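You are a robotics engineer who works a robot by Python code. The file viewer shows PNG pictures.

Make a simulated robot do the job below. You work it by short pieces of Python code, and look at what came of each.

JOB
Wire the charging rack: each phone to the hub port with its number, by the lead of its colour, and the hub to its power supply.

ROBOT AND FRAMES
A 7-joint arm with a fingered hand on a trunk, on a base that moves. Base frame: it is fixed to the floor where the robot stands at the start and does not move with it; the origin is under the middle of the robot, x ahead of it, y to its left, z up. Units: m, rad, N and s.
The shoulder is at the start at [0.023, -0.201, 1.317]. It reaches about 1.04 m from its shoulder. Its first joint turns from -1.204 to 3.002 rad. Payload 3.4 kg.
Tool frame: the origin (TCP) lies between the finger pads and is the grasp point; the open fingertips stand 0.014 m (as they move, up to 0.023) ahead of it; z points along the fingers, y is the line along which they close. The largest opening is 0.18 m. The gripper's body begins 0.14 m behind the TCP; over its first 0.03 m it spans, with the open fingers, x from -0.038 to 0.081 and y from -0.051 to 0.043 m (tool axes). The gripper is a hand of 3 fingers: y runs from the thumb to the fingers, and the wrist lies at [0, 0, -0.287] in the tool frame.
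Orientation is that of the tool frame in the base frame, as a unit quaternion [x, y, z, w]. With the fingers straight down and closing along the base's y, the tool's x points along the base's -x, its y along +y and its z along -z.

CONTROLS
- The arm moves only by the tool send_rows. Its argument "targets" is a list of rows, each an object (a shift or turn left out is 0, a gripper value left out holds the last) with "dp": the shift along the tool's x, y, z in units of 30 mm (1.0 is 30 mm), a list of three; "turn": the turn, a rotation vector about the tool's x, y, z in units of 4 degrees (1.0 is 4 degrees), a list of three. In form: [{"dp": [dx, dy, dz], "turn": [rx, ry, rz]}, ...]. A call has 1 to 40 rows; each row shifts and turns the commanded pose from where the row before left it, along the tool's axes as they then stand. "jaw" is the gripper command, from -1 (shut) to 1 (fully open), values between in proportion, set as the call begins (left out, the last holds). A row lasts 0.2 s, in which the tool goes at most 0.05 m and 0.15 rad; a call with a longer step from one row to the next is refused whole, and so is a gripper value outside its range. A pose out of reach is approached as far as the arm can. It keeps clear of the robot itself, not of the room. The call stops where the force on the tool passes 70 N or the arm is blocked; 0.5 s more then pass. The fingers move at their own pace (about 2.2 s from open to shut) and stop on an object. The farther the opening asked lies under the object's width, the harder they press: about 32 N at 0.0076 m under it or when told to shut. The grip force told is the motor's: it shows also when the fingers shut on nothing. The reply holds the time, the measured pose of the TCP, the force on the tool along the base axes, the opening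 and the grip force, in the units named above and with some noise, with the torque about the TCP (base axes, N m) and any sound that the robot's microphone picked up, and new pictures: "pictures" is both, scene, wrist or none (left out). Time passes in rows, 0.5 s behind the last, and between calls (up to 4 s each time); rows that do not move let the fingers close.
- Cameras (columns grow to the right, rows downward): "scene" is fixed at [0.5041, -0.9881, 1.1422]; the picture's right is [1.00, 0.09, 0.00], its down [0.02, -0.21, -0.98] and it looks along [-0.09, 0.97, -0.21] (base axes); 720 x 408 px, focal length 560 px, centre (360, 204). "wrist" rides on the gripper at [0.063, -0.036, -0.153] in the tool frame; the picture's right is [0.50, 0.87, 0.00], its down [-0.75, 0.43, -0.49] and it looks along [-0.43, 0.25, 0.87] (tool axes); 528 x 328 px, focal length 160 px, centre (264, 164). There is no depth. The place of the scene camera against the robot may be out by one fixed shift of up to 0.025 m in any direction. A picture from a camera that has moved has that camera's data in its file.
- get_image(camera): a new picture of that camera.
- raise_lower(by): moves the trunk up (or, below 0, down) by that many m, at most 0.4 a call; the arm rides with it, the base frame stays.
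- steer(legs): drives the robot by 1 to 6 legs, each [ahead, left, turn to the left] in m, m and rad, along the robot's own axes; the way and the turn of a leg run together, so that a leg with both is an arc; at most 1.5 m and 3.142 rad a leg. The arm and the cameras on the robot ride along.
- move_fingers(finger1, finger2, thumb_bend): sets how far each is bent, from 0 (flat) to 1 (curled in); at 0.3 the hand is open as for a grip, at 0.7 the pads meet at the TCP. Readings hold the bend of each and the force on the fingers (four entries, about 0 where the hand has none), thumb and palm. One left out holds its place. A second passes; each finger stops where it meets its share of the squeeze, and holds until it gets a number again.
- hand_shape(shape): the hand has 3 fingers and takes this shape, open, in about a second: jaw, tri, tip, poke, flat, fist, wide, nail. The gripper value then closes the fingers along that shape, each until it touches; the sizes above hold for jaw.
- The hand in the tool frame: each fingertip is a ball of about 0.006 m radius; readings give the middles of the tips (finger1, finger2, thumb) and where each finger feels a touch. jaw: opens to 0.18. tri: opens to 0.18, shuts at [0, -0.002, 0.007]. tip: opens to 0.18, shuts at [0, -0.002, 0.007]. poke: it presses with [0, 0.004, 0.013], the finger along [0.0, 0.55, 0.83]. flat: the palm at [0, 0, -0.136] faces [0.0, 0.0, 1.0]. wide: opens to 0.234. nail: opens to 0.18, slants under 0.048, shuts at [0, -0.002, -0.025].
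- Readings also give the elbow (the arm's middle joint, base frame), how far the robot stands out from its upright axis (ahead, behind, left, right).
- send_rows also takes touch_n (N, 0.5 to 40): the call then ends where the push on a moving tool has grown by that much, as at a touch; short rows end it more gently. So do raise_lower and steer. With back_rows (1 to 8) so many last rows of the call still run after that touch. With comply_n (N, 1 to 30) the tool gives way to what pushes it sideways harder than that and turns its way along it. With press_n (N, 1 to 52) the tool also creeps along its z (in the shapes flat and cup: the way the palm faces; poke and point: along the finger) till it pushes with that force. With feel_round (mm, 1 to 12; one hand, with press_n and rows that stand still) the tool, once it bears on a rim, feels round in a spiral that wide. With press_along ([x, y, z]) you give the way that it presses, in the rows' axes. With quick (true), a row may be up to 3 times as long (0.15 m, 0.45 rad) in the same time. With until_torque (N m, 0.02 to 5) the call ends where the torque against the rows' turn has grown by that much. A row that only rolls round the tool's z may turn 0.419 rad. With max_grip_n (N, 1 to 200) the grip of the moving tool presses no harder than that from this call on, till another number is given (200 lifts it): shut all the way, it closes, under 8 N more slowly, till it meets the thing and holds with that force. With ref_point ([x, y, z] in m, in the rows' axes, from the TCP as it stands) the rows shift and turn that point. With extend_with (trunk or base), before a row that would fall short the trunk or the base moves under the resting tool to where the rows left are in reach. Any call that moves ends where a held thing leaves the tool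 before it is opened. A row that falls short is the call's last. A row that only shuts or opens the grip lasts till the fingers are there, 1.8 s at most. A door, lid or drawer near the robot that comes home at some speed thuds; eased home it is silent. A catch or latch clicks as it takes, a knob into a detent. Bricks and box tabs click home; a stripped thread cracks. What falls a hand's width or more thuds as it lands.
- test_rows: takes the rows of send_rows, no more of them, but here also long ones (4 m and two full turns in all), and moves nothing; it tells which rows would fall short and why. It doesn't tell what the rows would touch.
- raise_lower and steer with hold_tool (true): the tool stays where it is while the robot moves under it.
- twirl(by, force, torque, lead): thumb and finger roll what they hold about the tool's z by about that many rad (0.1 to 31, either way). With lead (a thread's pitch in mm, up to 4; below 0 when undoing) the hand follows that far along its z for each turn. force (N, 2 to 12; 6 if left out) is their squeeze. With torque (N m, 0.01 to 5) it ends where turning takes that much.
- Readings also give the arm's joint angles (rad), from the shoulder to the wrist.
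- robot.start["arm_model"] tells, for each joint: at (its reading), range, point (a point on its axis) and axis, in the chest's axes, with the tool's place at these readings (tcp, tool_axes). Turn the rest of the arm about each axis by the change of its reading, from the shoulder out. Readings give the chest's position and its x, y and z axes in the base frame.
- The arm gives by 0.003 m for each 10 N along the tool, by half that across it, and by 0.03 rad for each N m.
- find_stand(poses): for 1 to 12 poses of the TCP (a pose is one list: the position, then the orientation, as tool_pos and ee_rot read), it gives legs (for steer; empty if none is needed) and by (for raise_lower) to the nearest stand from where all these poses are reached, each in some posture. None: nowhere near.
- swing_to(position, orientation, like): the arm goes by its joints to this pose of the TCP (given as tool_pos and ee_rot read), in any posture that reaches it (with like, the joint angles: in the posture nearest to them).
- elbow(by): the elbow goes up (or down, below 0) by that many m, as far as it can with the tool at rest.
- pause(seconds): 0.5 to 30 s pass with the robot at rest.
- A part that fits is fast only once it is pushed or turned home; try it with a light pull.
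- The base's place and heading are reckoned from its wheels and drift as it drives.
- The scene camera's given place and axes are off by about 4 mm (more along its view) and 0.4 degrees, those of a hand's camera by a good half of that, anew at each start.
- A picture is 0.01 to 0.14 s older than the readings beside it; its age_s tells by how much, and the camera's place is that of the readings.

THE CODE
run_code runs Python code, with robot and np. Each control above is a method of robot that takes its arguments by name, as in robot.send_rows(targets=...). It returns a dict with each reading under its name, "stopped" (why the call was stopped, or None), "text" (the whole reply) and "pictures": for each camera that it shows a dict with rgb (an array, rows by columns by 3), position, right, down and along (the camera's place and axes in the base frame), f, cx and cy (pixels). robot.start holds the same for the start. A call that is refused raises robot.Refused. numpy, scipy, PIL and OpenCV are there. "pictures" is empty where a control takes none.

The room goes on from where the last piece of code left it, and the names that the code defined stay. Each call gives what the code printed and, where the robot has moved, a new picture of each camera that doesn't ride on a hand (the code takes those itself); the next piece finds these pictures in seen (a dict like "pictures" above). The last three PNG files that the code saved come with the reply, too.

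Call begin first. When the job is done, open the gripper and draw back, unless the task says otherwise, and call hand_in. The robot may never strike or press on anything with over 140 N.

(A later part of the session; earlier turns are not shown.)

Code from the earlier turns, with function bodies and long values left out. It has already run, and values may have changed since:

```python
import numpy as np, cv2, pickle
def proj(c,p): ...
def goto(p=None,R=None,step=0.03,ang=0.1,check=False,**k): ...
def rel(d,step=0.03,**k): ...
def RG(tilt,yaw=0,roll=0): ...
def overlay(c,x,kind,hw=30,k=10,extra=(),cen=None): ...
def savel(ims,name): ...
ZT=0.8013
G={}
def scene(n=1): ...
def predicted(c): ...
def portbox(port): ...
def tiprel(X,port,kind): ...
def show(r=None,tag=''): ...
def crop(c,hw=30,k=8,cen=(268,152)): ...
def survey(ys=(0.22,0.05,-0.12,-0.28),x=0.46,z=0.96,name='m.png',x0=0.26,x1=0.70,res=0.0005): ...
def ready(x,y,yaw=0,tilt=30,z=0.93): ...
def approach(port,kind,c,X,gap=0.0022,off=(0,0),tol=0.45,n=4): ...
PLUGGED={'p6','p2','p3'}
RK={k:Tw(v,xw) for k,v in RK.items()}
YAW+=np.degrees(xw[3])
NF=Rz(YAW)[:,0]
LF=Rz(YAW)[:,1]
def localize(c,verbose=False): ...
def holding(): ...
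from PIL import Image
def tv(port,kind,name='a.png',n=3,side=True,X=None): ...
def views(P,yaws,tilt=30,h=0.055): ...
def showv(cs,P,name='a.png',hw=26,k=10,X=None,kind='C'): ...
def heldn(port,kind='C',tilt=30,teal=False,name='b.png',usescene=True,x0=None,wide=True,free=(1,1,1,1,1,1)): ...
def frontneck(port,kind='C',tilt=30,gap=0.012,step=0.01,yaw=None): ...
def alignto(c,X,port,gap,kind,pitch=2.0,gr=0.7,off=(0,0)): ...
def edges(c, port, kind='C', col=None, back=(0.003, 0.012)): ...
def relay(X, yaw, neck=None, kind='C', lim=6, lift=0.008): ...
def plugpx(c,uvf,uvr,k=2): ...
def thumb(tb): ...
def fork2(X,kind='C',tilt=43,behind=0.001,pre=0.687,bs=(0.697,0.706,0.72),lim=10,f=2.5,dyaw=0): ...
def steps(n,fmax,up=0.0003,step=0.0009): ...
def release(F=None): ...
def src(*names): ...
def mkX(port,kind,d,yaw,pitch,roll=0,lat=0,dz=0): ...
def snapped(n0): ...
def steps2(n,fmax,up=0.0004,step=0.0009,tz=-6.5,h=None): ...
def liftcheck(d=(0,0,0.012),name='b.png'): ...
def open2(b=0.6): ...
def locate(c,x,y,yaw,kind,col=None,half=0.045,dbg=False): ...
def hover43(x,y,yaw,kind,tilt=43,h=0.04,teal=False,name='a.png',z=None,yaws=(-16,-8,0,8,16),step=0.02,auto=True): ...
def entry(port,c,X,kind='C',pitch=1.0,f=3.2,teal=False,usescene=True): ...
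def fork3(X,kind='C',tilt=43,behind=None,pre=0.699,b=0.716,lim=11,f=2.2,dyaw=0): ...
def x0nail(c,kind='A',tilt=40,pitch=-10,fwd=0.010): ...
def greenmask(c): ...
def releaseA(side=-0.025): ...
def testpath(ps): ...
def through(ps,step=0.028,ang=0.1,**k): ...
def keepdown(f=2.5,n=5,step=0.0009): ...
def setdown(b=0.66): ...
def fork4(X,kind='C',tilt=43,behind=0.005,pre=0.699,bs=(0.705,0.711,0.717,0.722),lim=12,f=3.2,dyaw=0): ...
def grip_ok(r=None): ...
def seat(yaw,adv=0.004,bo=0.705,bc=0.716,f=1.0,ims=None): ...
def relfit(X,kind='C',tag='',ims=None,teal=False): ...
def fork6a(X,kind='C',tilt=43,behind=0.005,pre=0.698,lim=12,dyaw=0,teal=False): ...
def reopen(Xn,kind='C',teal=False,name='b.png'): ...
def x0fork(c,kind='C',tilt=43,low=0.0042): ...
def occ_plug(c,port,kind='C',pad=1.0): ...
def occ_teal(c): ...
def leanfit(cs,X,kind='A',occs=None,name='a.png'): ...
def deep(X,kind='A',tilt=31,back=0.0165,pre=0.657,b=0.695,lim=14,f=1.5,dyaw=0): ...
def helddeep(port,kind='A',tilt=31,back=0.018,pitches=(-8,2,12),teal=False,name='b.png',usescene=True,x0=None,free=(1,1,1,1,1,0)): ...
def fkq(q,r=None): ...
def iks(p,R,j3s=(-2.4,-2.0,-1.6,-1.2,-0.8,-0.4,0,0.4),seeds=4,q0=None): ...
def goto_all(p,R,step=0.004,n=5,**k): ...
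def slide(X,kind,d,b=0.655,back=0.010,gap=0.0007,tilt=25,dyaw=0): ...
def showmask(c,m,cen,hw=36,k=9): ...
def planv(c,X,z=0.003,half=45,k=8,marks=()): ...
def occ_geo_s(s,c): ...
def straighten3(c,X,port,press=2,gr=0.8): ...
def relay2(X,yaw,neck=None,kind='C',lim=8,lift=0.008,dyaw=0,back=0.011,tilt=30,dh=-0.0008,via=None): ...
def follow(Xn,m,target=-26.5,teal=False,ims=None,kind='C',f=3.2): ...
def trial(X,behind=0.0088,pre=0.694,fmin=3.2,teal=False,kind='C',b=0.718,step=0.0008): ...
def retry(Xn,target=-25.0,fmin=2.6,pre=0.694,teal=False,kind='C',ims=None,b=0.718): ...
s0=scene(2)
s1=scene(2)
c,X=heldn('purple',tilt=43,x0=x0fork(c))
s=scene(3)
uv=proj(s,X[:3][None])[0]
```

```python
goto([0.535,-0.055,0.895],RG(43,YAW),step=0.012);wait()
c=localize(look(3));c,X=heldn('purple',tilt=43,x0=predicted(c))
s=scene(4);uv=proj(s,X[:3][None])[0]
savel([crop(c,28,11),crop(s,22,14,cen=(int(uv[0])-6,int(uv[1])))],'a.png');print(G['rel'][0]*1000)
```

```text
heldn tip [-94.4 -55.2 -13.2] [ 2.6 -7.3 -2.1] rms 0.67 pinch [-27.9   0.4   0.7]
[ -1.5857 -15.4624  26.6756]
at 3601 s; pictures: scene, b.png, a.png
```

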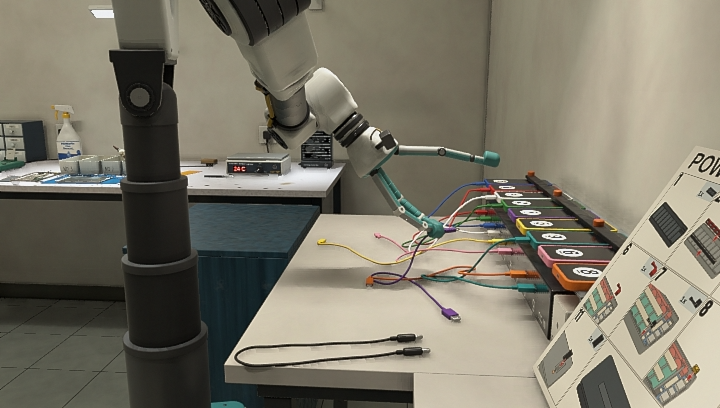

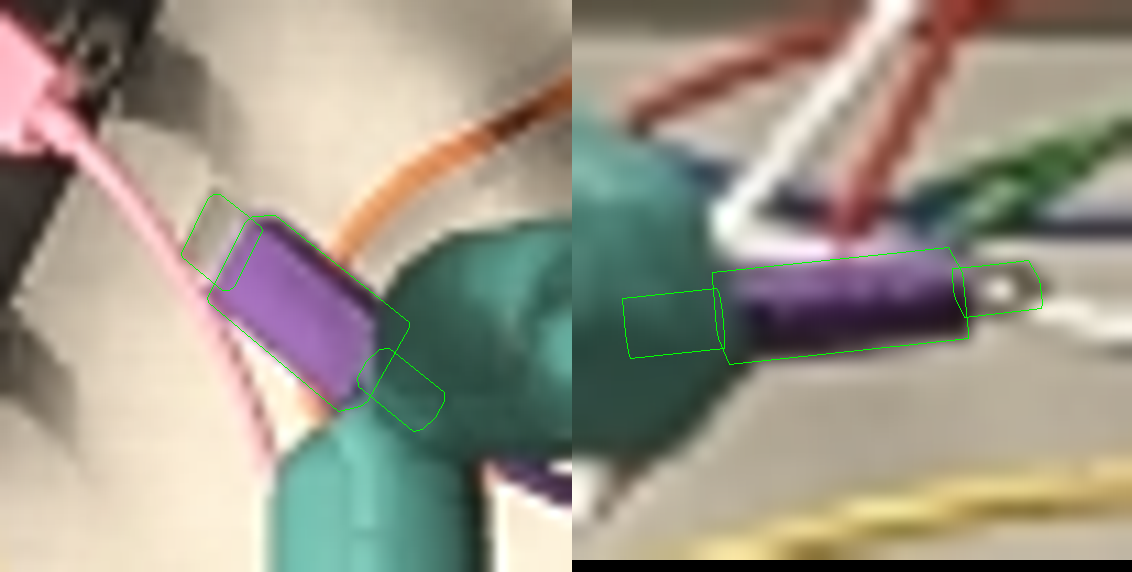

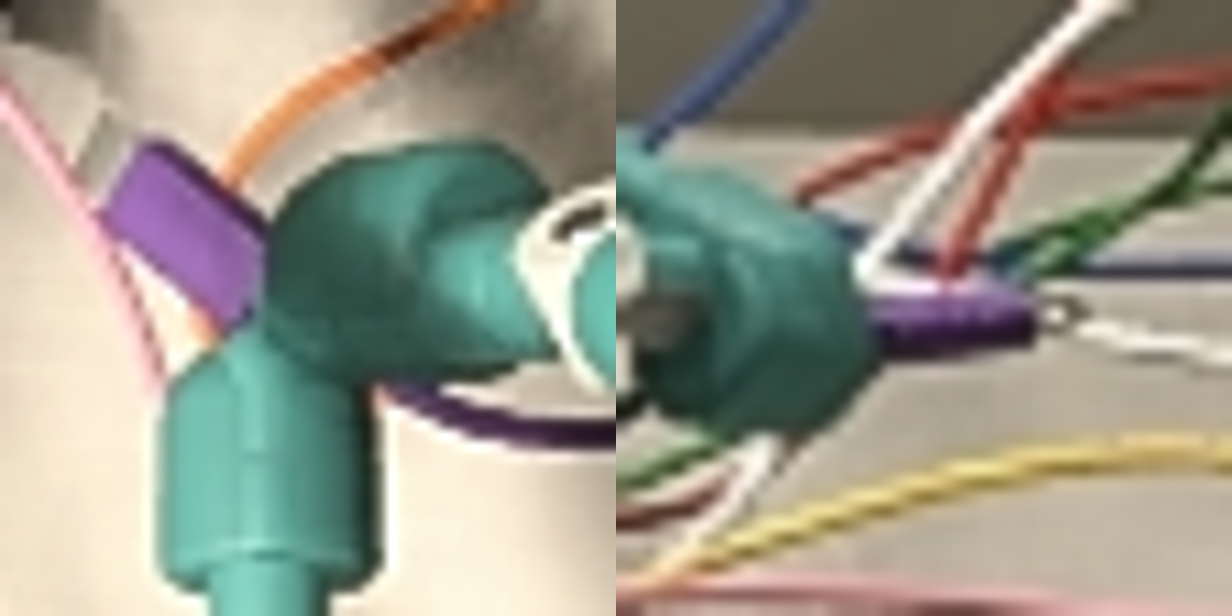

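```python
REL=G['rel']
goto([0.59,-0.005,0.903],RG(40,YAW),step=0.012);c=localize(look(2));X=predicted(c)
alignto(c,X,'purple',0.004,'C',pitch=1.0);holding()
c=localize(look(3),False);X=predicted(c);print(tiprel(X,'purple','C'),X[3:])
s=scene(3)
savel([overlay(c,X,'C',hw=22,k=14,extra=[portbox('purple')]),overlay(s,X,'C',hw=16,k=19,extra=[portbox('purple')])],'b.png')
c_=tv('purple','C')
```

```text
[-3.9704  0.7565 -2.7113] [ 0.8749  1.335  -0.2827]
at 3607 s; pictures: scene, b.png, a.png
```

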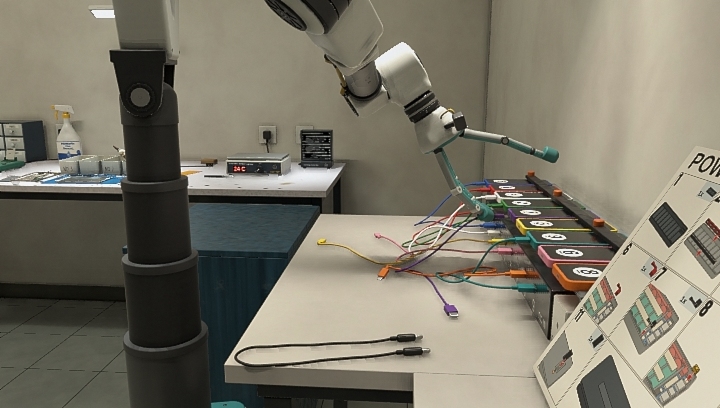

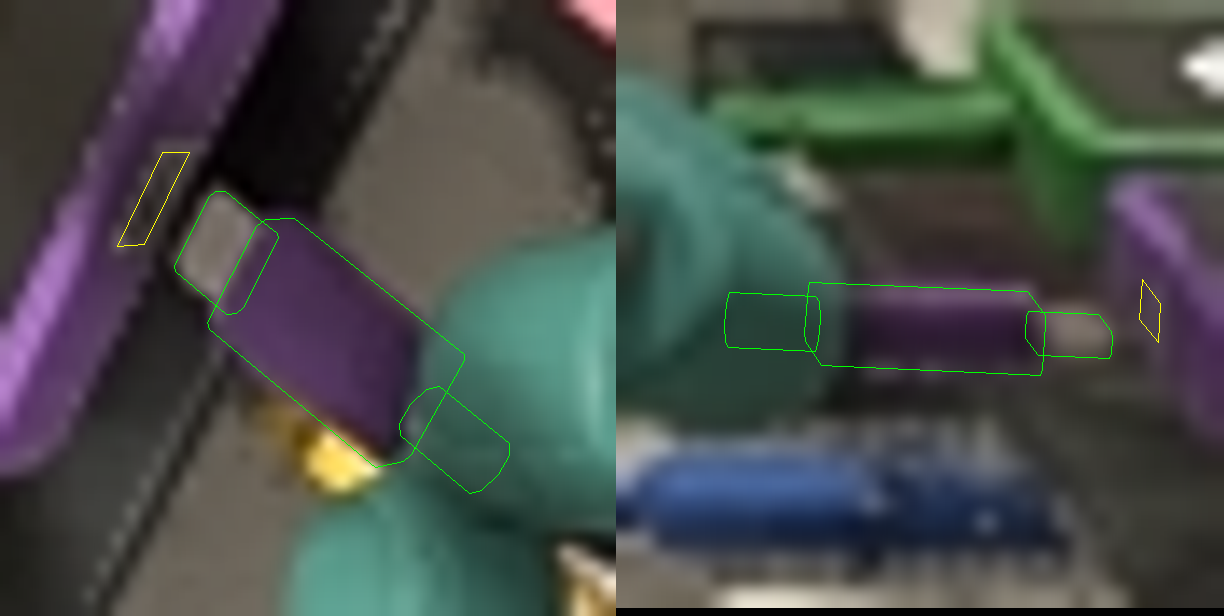

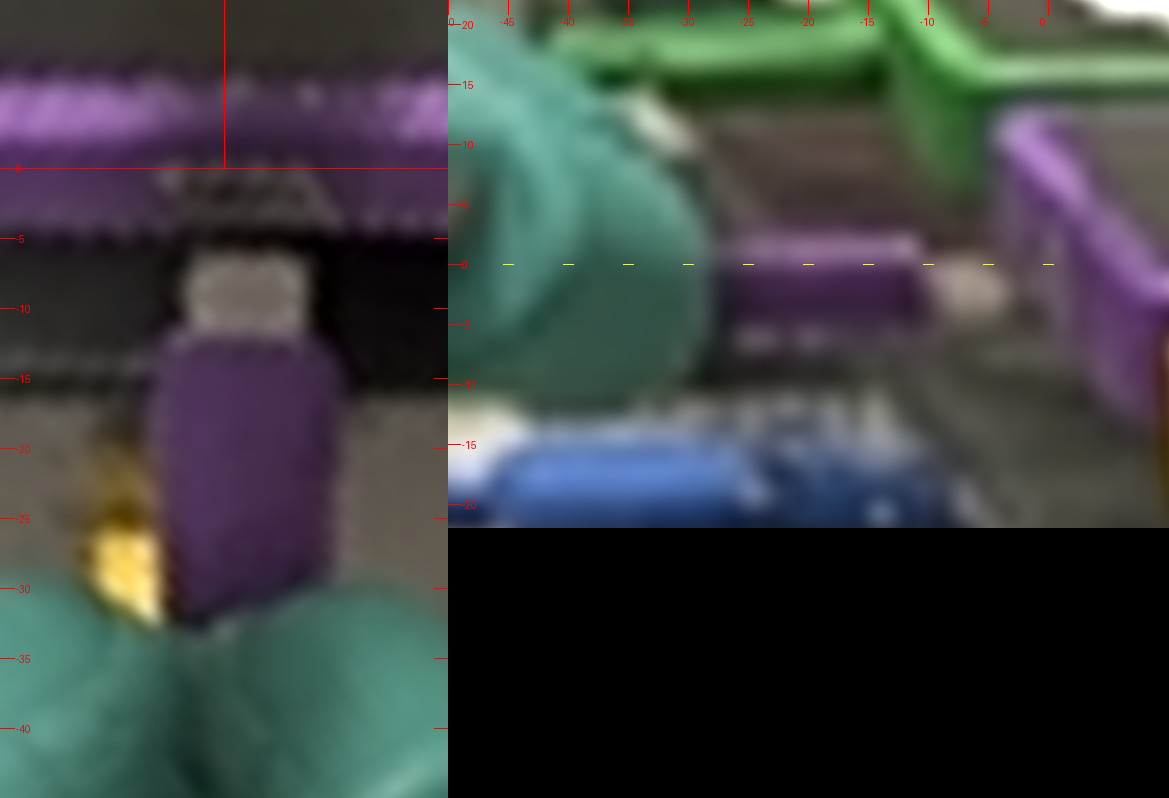

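```python
def entry2(port,c,X,kind='C',f=3.2,off=(0,0)):
    c,X=approach(port,kind,c,X,gap=0.0024,tol=0.45,n=4,off=off);e=tiprel(X,port,kind)/1000
    rel(-LF*(e[1]-off[0])*0.6+[0,0,-(e[2]-off[1])*0.6]+NF*0.0005,step=0.001)
    rel(NF*0.0055,step=0.0005,touch_n=1.3); show(wait(),'touch')
    steps(5,f,up=0.0003)
    c=tv(port,kind); print('pred',tiprel(predicted(c),port,kind).round(1));return c,X
c,X=entry2('purple',c,X,off=(0,-0.0003),f=4)
```

```text
appr [-2.9 -0.1  0.3]
appr [-2.9 -0.1  0.1]
touch F [-0.23, -0.17, -0.36] ff [6.0, 6.2] tips [ 5.3  4.7  6.9 -5.1  5.3  6.9] mid 628.9 0.8 h101.1 tch [ 2.  3. -5.  3. -3. -5.]  
p0 F [-0.59, -0.35, -0.18] ff [5.9, 6.1] tips [ 5.3  4.7  6.9 -5.1  5.3  6.9] mid 628.9 0.8 h101.4 tch [ 3.  3. -5.  2. -2. -4.]  
p1 F [-1.72, 0.56, -0.38] ff [5.9, 6.8] tips [ 5.3  4.7  6.9 -4.6  5.7  7. ] mid 630.8 0.6 h102.1 tch [ 1.  3. -6.  2. -2. -5.]  
p2 F [-2.68, -0.14, -0.04] ff [6.3, 8.0] tips [ 5.3  6.   6.4 -4.6  5.7  7. ] mid 630.8 1.3 h102.9 tch [ 2.  3. -5.  3.  0. -5.]  
p3 F [-3.56, 0.25, -0.44] ff [6.3, 7.9] tips [ 5.3  6.   6.4 -4.6  6.6  6.9] mid 630.3 1.4 h102.8 tch [ 2.  3. -6.  2. -2. -5.]  
p4 F [-4.78, 0.7, 0.63] ff [6.7, 8.9] tips [ 4.6  6.2  7.  -4.6  6.6  6.9] mid 630.7 1.7 h102.4 tch [ 2.  2. -6.  3. -1. -5.]  
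pred [2.5 0.  1. ]
at 3616 s; pictures: scene, a.png
```

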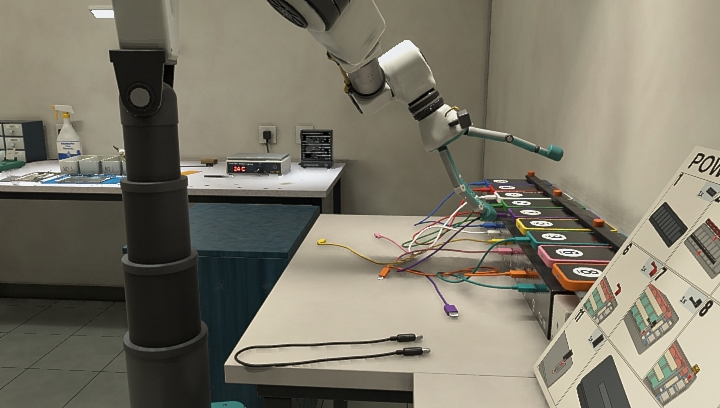

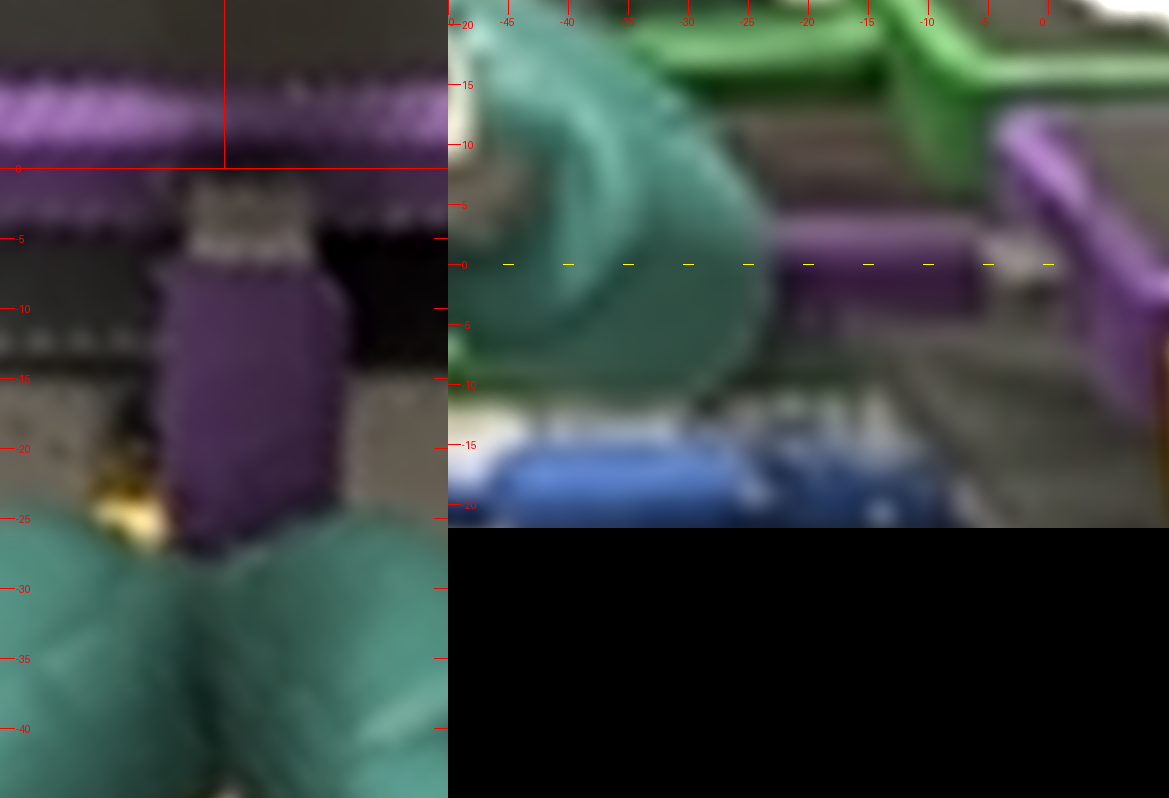

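```python
rel(-NF*0.0042+[0,0,-0.0012],step=0.002);show(wait(),'off')
rel(LF*0.0011,step=0.001);wait();c_=tv('purple','C',name='b.png')
rel(NF*0.003,step=0.0005,touch_n=1.3);show(wait(),'touch')
steps(5,4,up=0.0003)
c_=tv('purple','C')
```

```text
off F [0.29, -0.18, -0.21] ff [5.4, 6.1] tips [ 5.   4.5  6.8 -4.8  5.5  7.1] mid 629.8 1.6 h101.1 tch [ 0.  2. -5.  2. -2. -4.]  
touch F [0.33, 0.17, 0.03] ff [5.5, 5.5] tips [ 5.   4.5  6.8 -4.8  5.5  7.1] mid 629.0 2.4 h100.9 tch [ 1.  3. -5.  2. -1. -4.]  
p0 F [-0.54, 0.25, 0.06] ff [5.5, 6.0] tips [ 5.   4.5  6.8 -4.8  5.5  7.1] mid 630.2 1.8 h101.3 tch [ 1.  3. -6.  3. -1. -3.]  
p1 F [-0.63, 0.27, -0.43] ff [5.4, 6.0] tips [ 5.   4.5  6.8 -4.8  5.5  7.1] mid 630.2 1.7 h101.3 tch [ 1.  4. -6.  3. -1. -3.]  
p2 F [-2.24, 0.45, -0.2] ff [6.1, 6.6] tips [ 5.   4.5  6.8 -5.   5.4  6.9] mid 630.6 2.1 h101.3 tch [ 1.  3. -6.  3. -2. -6.]  
p3 F [-3.32, -0.36, -0.28] ff [6.4, 6.5] tips [ 4.9  6.   7.2 -4.6  7.2  6.9] mid 629.7 2.8 h101.8 tch [ 3.  2. -5.  4. -1. -5.]  
p4 F [-3.86, 0.2, -0.23] ff [6.5, 6.6] tips [ 4.9  7.1  6.5 -4.6  7.2  6.9] mid 630.9 1.3 h101.1 tch [ 3.  1. -6.  3. -1. -5.]
at 3626 s; pictures: scene, b.png, a.png
```

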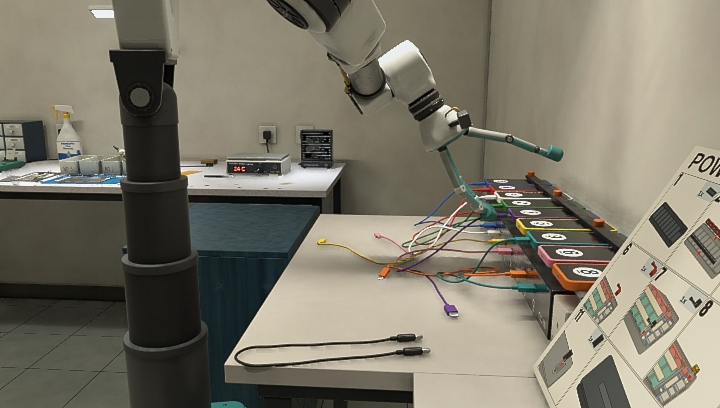

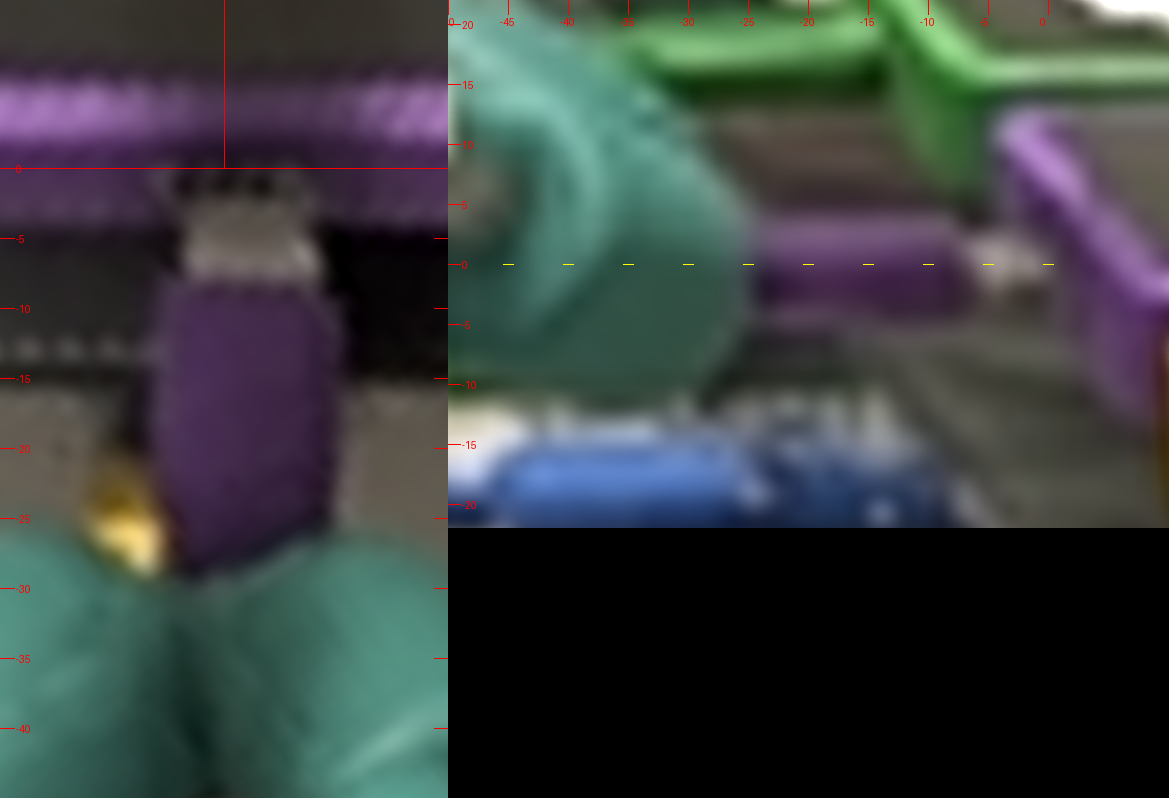

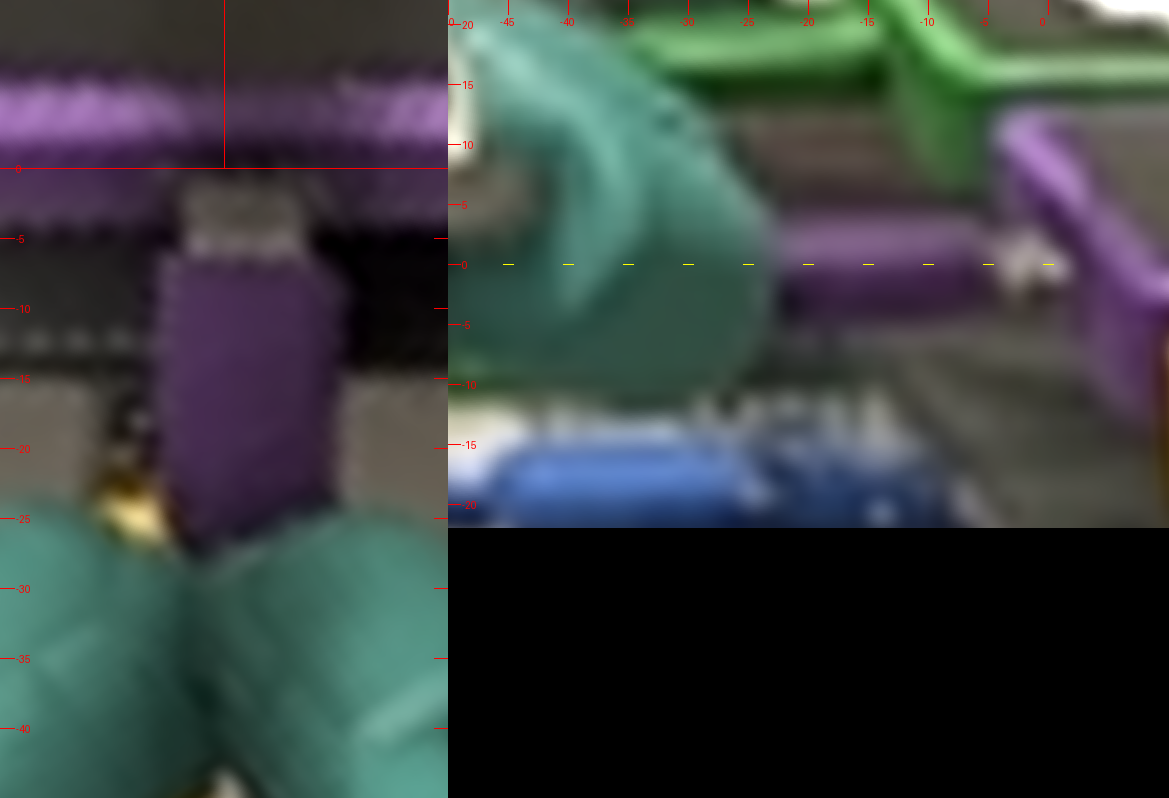

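```python
rel(LF*0.0006,step=0.001);show(wait(),'l')
ok=steps2(8,7.8,up=0.0003,h=RK['purple'][2]+0.0032,tz=-7.8)
c_=tv('purple','C')
```

```text
l F [-3.87, 0.12, 0.2] ff [6.6, 6.5] tips [ 4.9  7.1  6.5 -4.6  7.2  6.9] mid 630.9 1.3 h101.1 tch [ 4.  2. -5.  4. -1. -5.]  
q0 F [-4.7, -0.15, -0.16] ff [7.4, 6.5] tips [ 4.9  7.1  6.5 -4.6  7.2  6.9] mid 629.2 2.7 h101.4 tch [ 4.  2. -5.  2. -2. -5.]  
q1 F [-5.95, -0.57, -0.44] ff [7.8, 6.5] tips [ 4.6  7.6  6.9 -4.6  8.1  7.3] mid 632.1 2.5 h101.8 tch [ 4. -1. -4.  2. -2. -5.]  
q2 F [-6.29, -0.14, 0.27] ff [7.7, 6.9] tips [ 4.6  7.6  6.9 -5.5  8.4  6.7] mid 632.3 3.2 h101.7 tch [ 3.  1. -5.  2. -3. -6.]  
q3 F [-7.22, -0.39, -0.16] ff [7.9, 6.7] tips [ 4.2  9.1  7.6 -5.5  8.4  6.7] mid 632.3 3.7 h100.5 tch [ 4. -1. -4.  3. -2. -6.]  
q4 F [-6.53, -0.27, -0.43] ff [6.6, 6.8] tips [ 4.2  9.1  7.6 -5.5  8.4  6.7] mid 633.0 3.2 h100.0 tch [ 3. -1. -3.  3. -3. -6.]  
q5 F [-7.03, -0.19, -0.8] ff [6.7, 6.7] tips [ 4.2  9.1  7.6 -4.9  9.3  8.3] mid 633.3 2.8 h99.4 tch [ 2.  0. -4.  2. -1. -5.]  
q6 F [-7.99, 0.24, -0.72] ff [7.2, 6.9] tips [ 4.6 10.2  7.3 -4.6  9.6  8.4] mid 633.3 1.9 h100.8 tch [ 4.  0. -4.  3. -1. -4.]
at 3633 s; pictures: scene, a.png
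```

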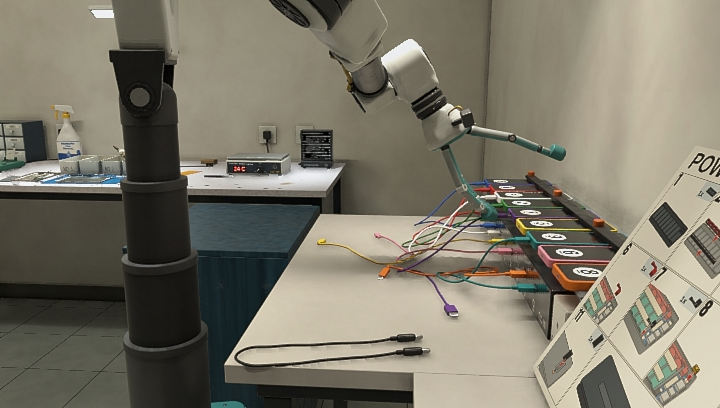

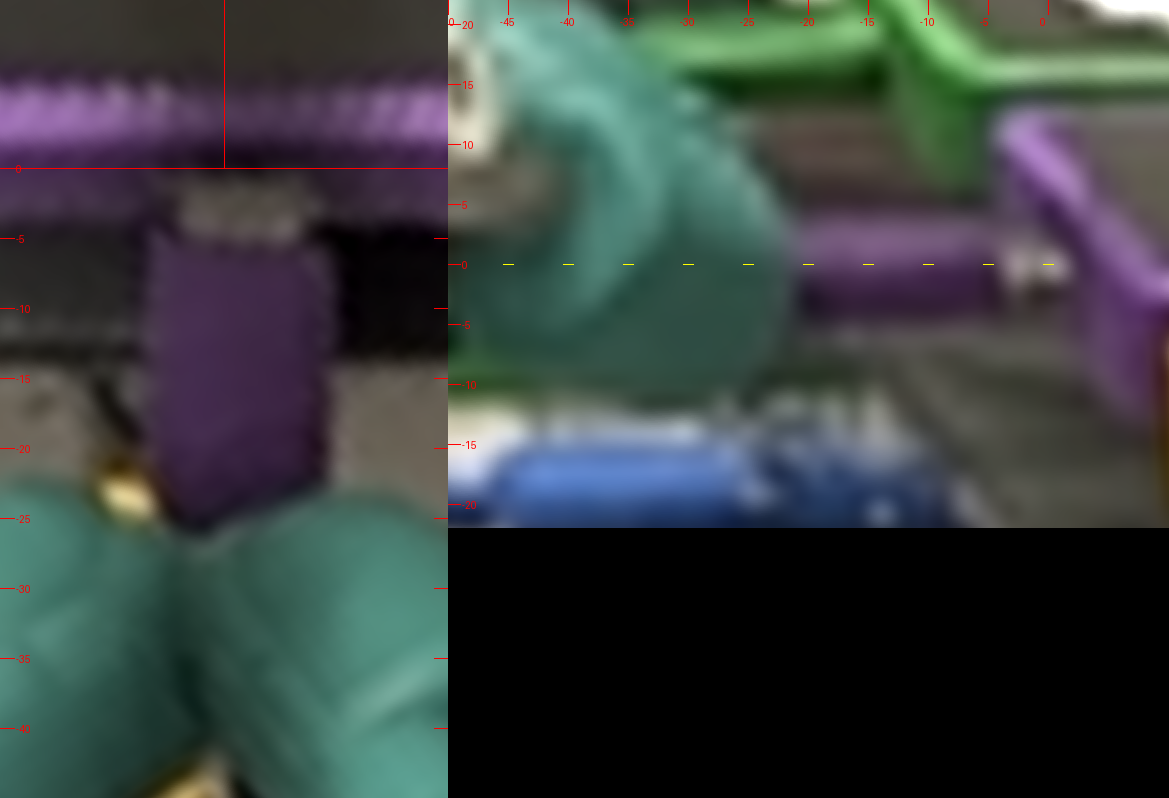

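```python
ok=steps2(14,12.8,up=0.0003,h=RK['purple'][2]+0.0026,tz=-7.8)
if ok: steps2(2,9.8,up=0.0004,tz=-7.8)
c_=tv('purple','C')
```

```text
q0 F [-8.38, -0.08, -0.65] ff [7.4, 7.1] tips [ 4.9 10.   7.4 -4.6  9.6  8.4] mid 633.8 1.8 h101.0 tch [ 5.  0. -5.  3. -1. -5.]  
q1 F [-9.74, -0.2, -0.41] ff [8.0, 7.4] tips [ 4.1 11.1  8.7 -4.8 10.9  8.5] mid 633.0 4.3 h99.2 tch [ 4. -1. -3.  4. -1. -4.]  
q2 F [-9.37, 0.11, -0.46] ff [7.9, 7.4] tips [ 4.1 11.1  8.7 -4.8 10.9  8.5] mid 634.4 3.5 h99.6 tch [ 5. -2. -4.  4.  0. -4.]  
q3 F [-10.15, -0.22, 0.02] ff [8.3, 7.2] tips [ 4.1 11.1  8.7 -4.8 10.9  8.5] mid 634.5 5.9 h102.0 tch [ 4. -1. -4.  4. -0. -5.]  
q4 F [-10.47, 0.02, -0.13] ff [8.2, 7.8] tips [ 4.7 12.1  7.8 -4.8 10.9  8.5] mid 634.1 5.4 h101.5 tch [ 5. -1. -5.  3.  0. -4.]  
   >> heard: snap
q5 F [-8.63, 0.39, 0.07] ff [6.7, 6.6] tips [ 4.9 11.   8.6 -4.8 10.9  8.5] mid 637.2 3.4 h100.5 tch [ 4.  0. -4.  5.  1. -4.]  
SNAP
q0 F [-9.92, -0.55, 0.18] ff [7.4, 7.5] tips [ 4.9 11.   8.6 -4.8 10.9  8.5] mid 637.3 2.6 h100.6 tch [ 4. -0. -4.  4.  2. -5.]
at 3640 s; pictures: scene, a.png
```

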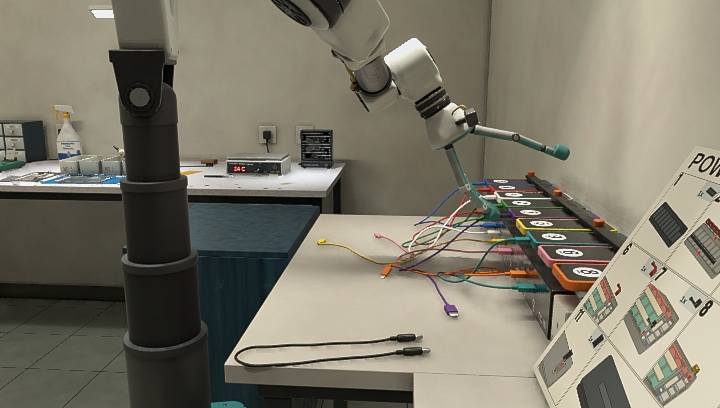

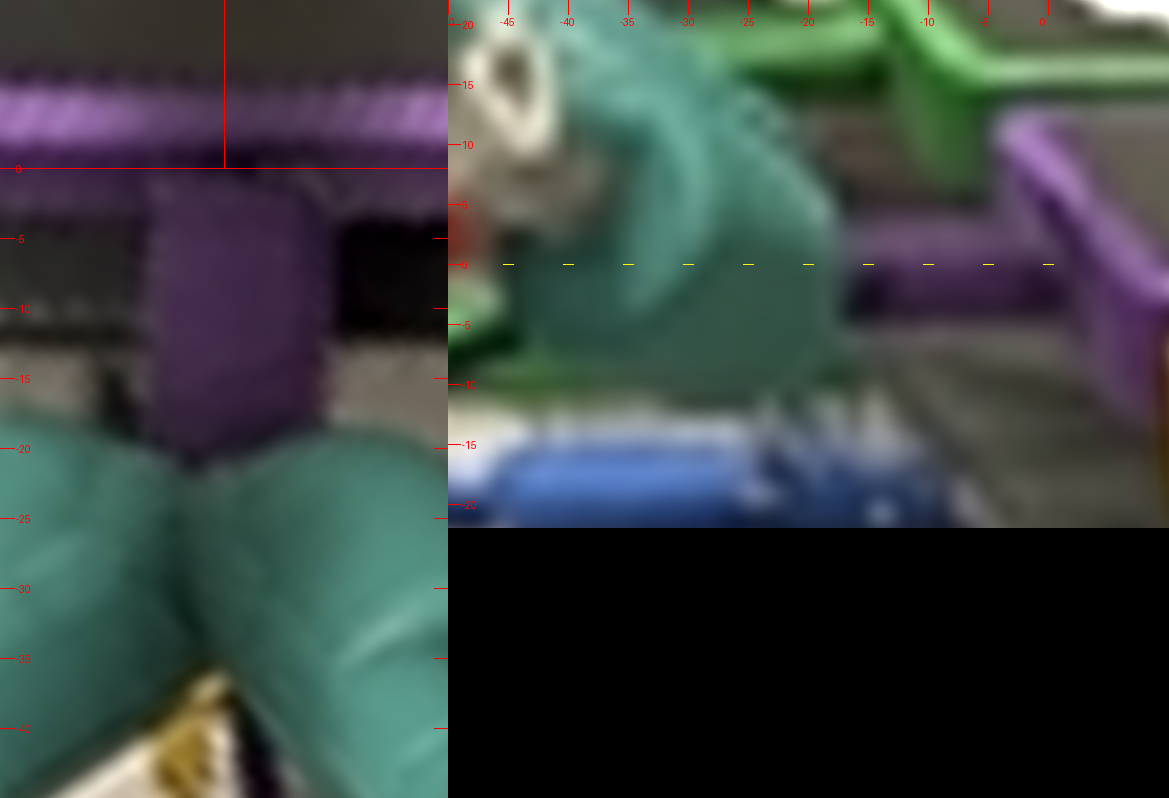

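```python
release();PLUGGED.add('purple')
rel([-0.04,0,0.04],step=0.015)
survey(ys=(-0.02,-0.2),x=0.48,z=1.0,res=0.0004)
s=scene(3);savel([crop(s,90,9,cen=(440,275))],'a.png')
```

```text
eased F [-5.06, -0.13, -0.37] ff [5.5, 5.7] tips [ 5.4  8.6  7.1 -5.   9.4  8.3] mid 637.0 3.7 h101.6 tch [ 4.  1. -6.  6. -0. -3.]
at 3658 s; pictures: scene, m.png, a.png
```

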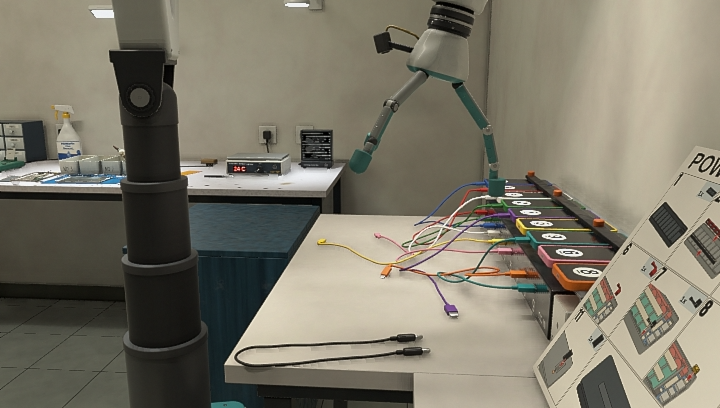

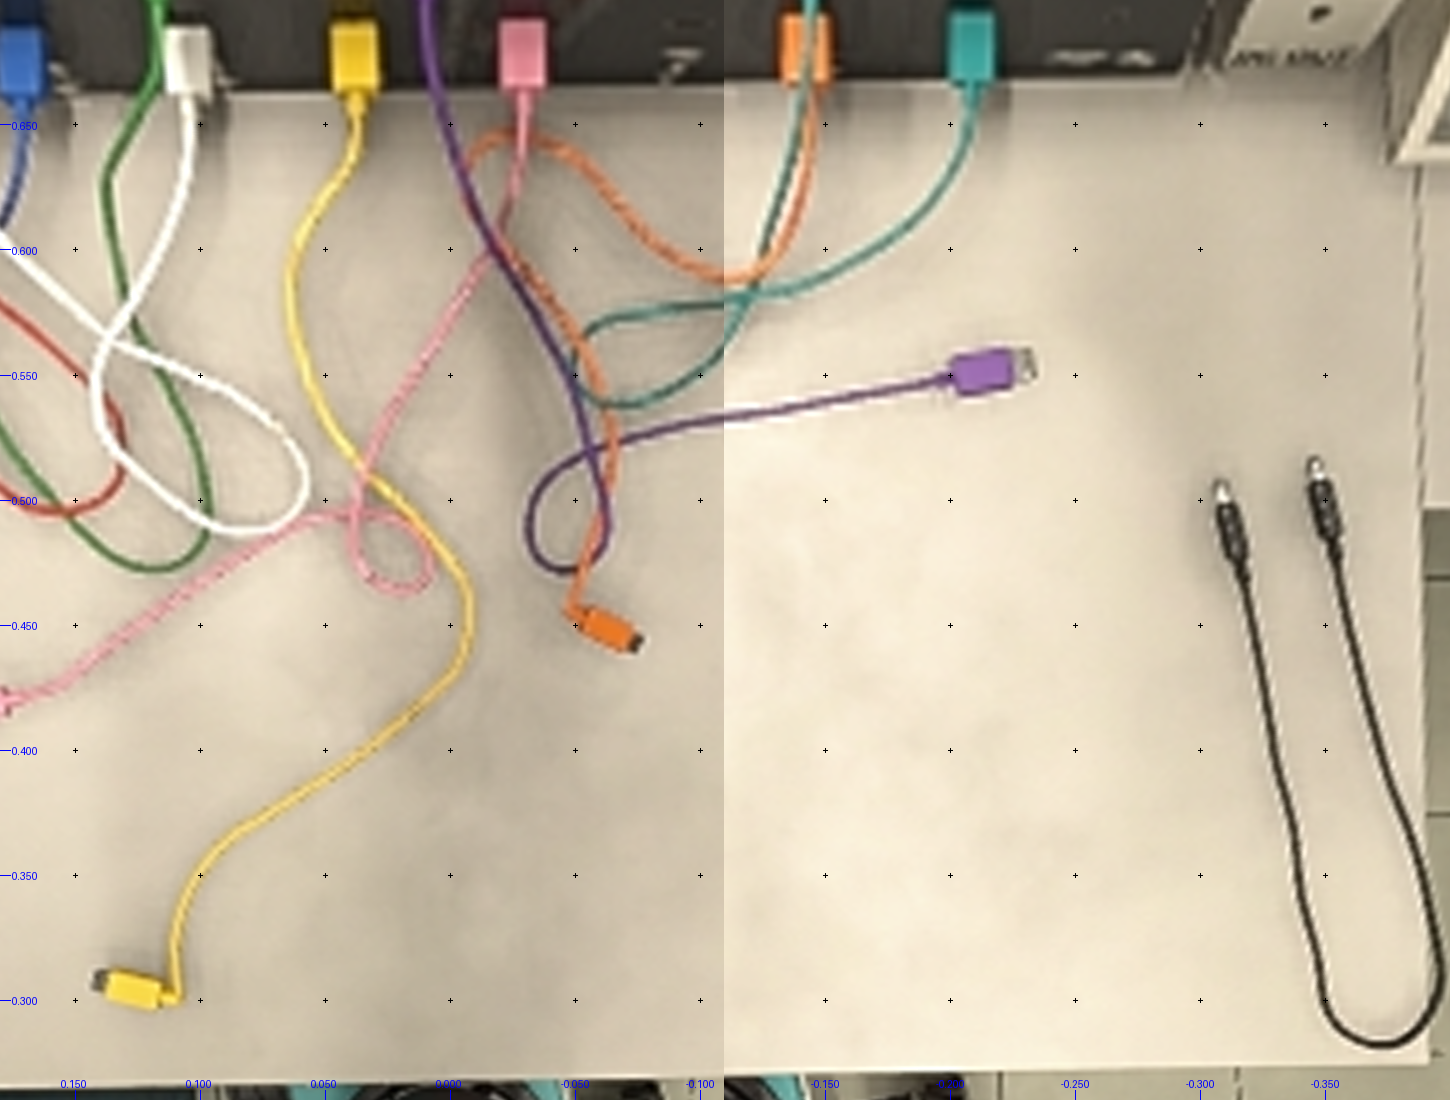

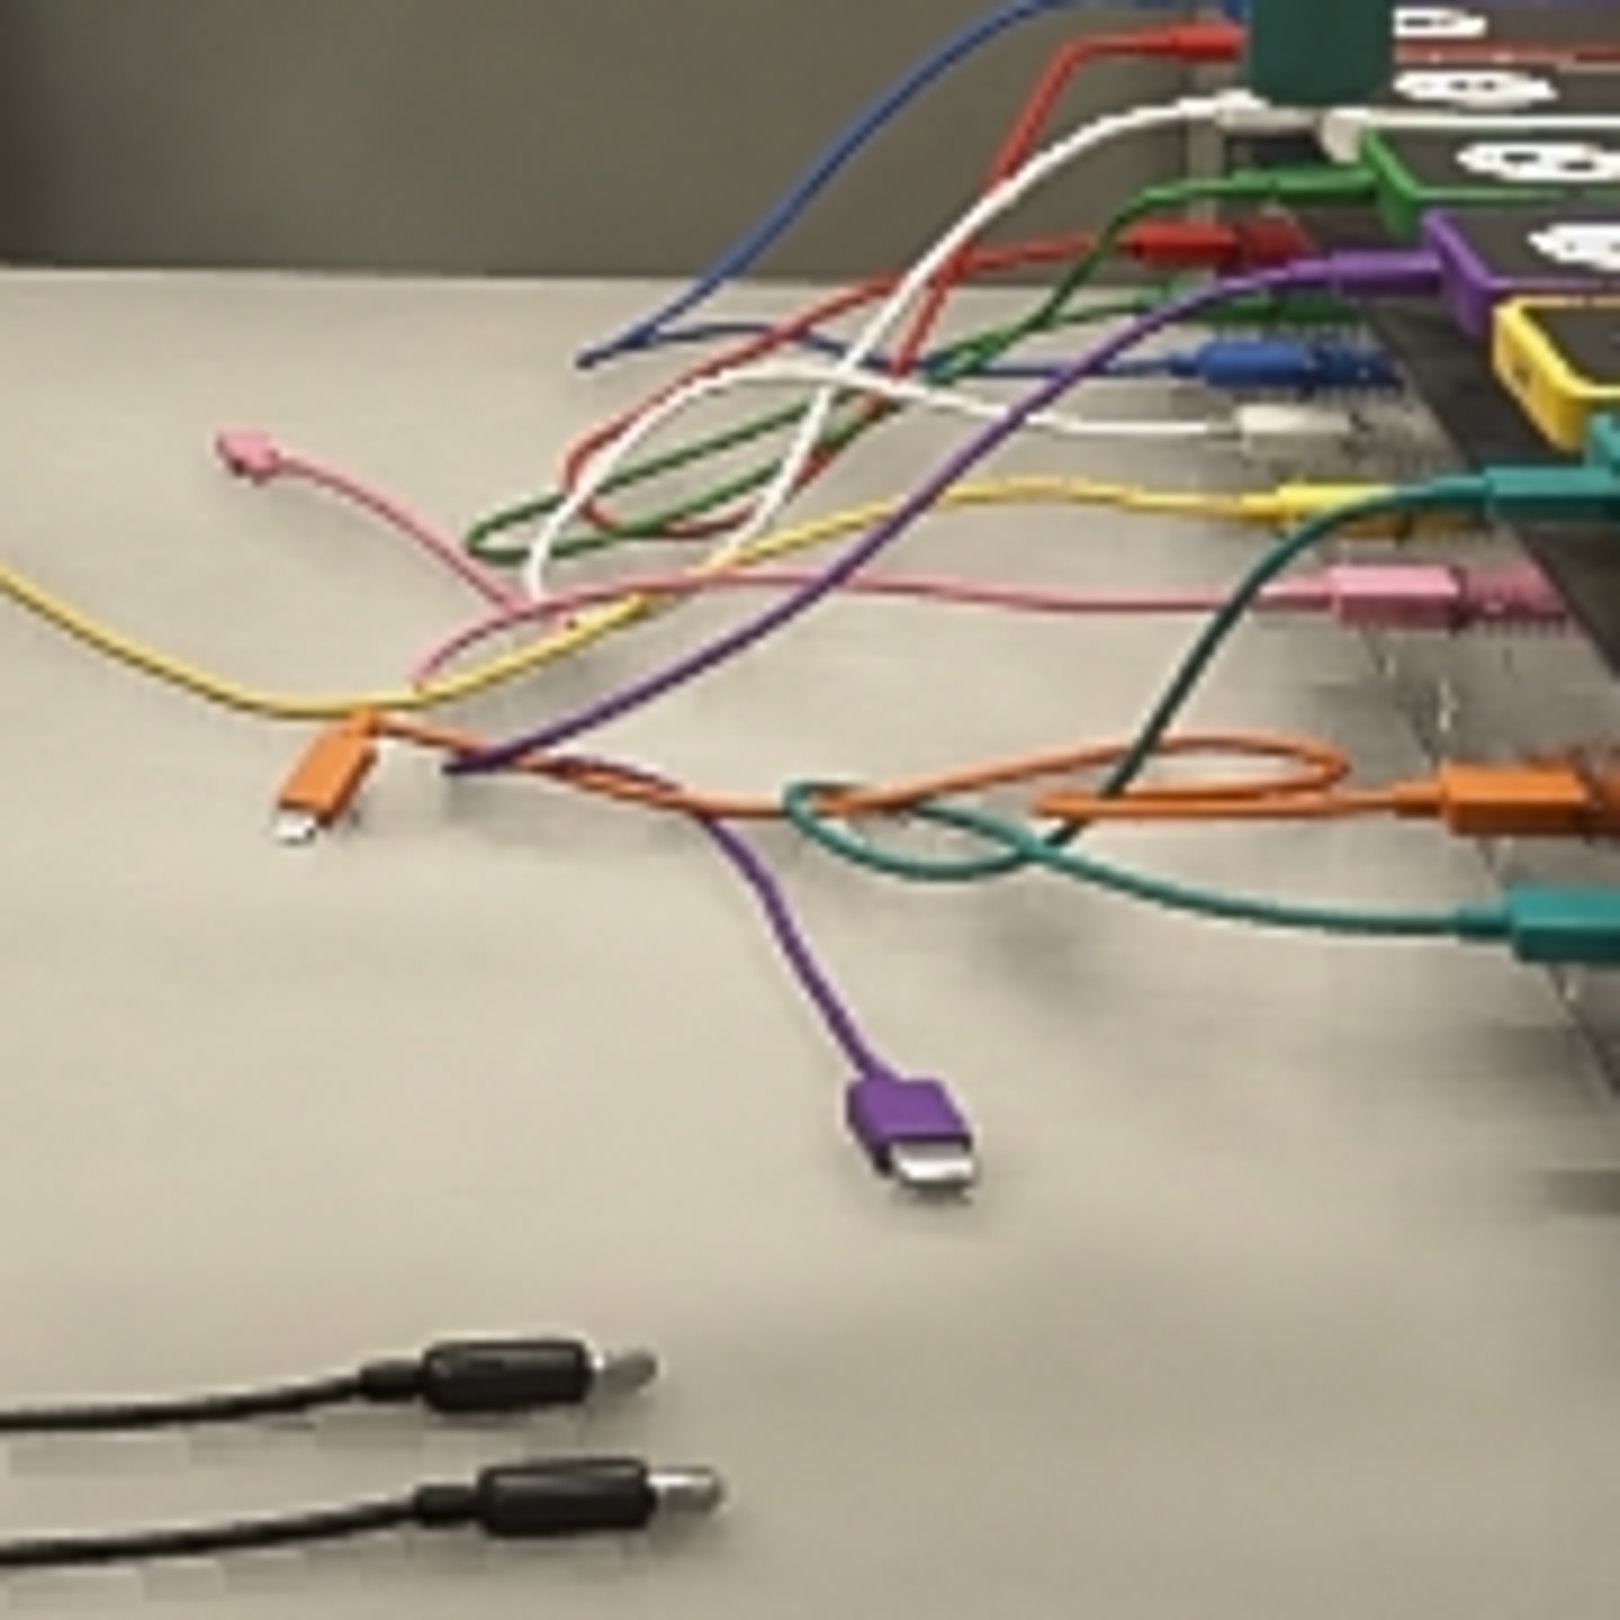

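```python
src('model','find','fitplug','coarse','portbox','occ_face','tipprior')
print(RK['dcin'],RK['dcout'])
ready(0.47,-0.30,yaw=10,tilt=25,z=0.90);G['col']='black'
cs=views(np.array([0.492,-0.312,ZT+0.005]),[40,10,-25],tilt=25,h=0.035)
showv(cs,np.array([0.492,-0.312,ZT+0.005]),hw=28,k=10)
```

```text
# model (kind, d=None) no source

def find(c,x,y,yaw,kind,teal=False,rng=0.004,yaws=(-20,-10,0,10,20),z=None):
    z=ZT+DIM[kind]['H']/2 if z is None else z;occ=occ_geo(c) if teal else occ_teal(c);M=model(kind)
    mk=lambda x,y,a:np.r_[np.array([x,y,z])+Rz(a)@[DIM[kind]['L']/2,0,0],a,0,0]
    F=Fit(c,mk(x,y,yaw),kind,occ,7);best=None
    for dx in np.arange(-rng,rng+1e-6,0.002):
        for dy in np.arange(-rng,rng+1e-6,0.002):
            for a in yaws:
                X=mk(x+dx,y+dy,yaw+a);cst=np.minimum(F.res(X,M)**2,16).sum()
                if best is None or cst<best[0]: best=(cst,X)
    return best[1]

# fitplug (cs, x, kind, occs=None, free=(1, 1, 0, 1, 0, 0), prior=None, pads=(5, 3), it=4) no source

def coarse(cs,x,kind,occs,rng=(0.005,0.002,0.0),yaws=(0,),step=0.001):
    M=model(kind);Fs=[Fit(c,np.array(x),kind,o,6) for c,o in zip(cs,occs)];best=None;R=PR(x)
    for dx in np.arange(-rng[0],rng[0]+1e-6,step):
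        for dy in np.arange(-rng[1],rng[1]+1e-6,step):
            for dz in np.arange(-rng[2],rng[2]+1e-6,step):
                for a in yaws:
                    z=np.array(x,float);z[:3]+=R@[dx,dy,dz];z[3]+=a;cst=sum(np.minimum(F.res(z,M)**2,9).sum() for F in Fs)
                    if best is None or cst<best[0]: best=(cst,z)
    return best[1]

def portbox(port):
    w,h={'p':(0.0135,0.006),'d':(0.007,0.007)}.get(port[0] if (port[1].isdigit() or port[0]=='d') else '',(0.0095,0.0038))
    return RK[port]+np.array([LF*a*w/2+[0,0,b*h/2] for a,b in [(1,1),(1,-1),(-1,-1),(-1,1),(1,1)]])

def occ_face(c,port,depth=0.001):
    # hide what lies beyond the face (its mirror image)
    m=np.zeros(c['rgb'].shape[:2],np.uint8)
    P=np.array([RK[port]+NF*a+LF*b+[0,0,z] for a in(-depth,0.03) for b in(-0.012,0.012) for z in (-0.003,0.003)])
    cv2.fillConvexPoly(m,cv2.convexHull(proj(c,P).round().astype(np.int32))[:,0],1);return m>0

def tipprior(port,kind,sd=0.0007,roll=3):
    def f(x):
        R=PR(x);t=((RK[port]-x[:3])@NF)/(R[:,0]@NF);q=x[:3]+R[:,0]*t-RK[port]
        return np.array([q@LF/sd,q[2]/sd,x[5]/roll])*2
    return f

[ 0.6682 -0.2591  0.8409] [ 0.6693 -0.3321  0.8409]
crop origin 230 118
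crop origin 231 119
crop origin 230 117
at 3677 s; pictures: scene, a.png
```

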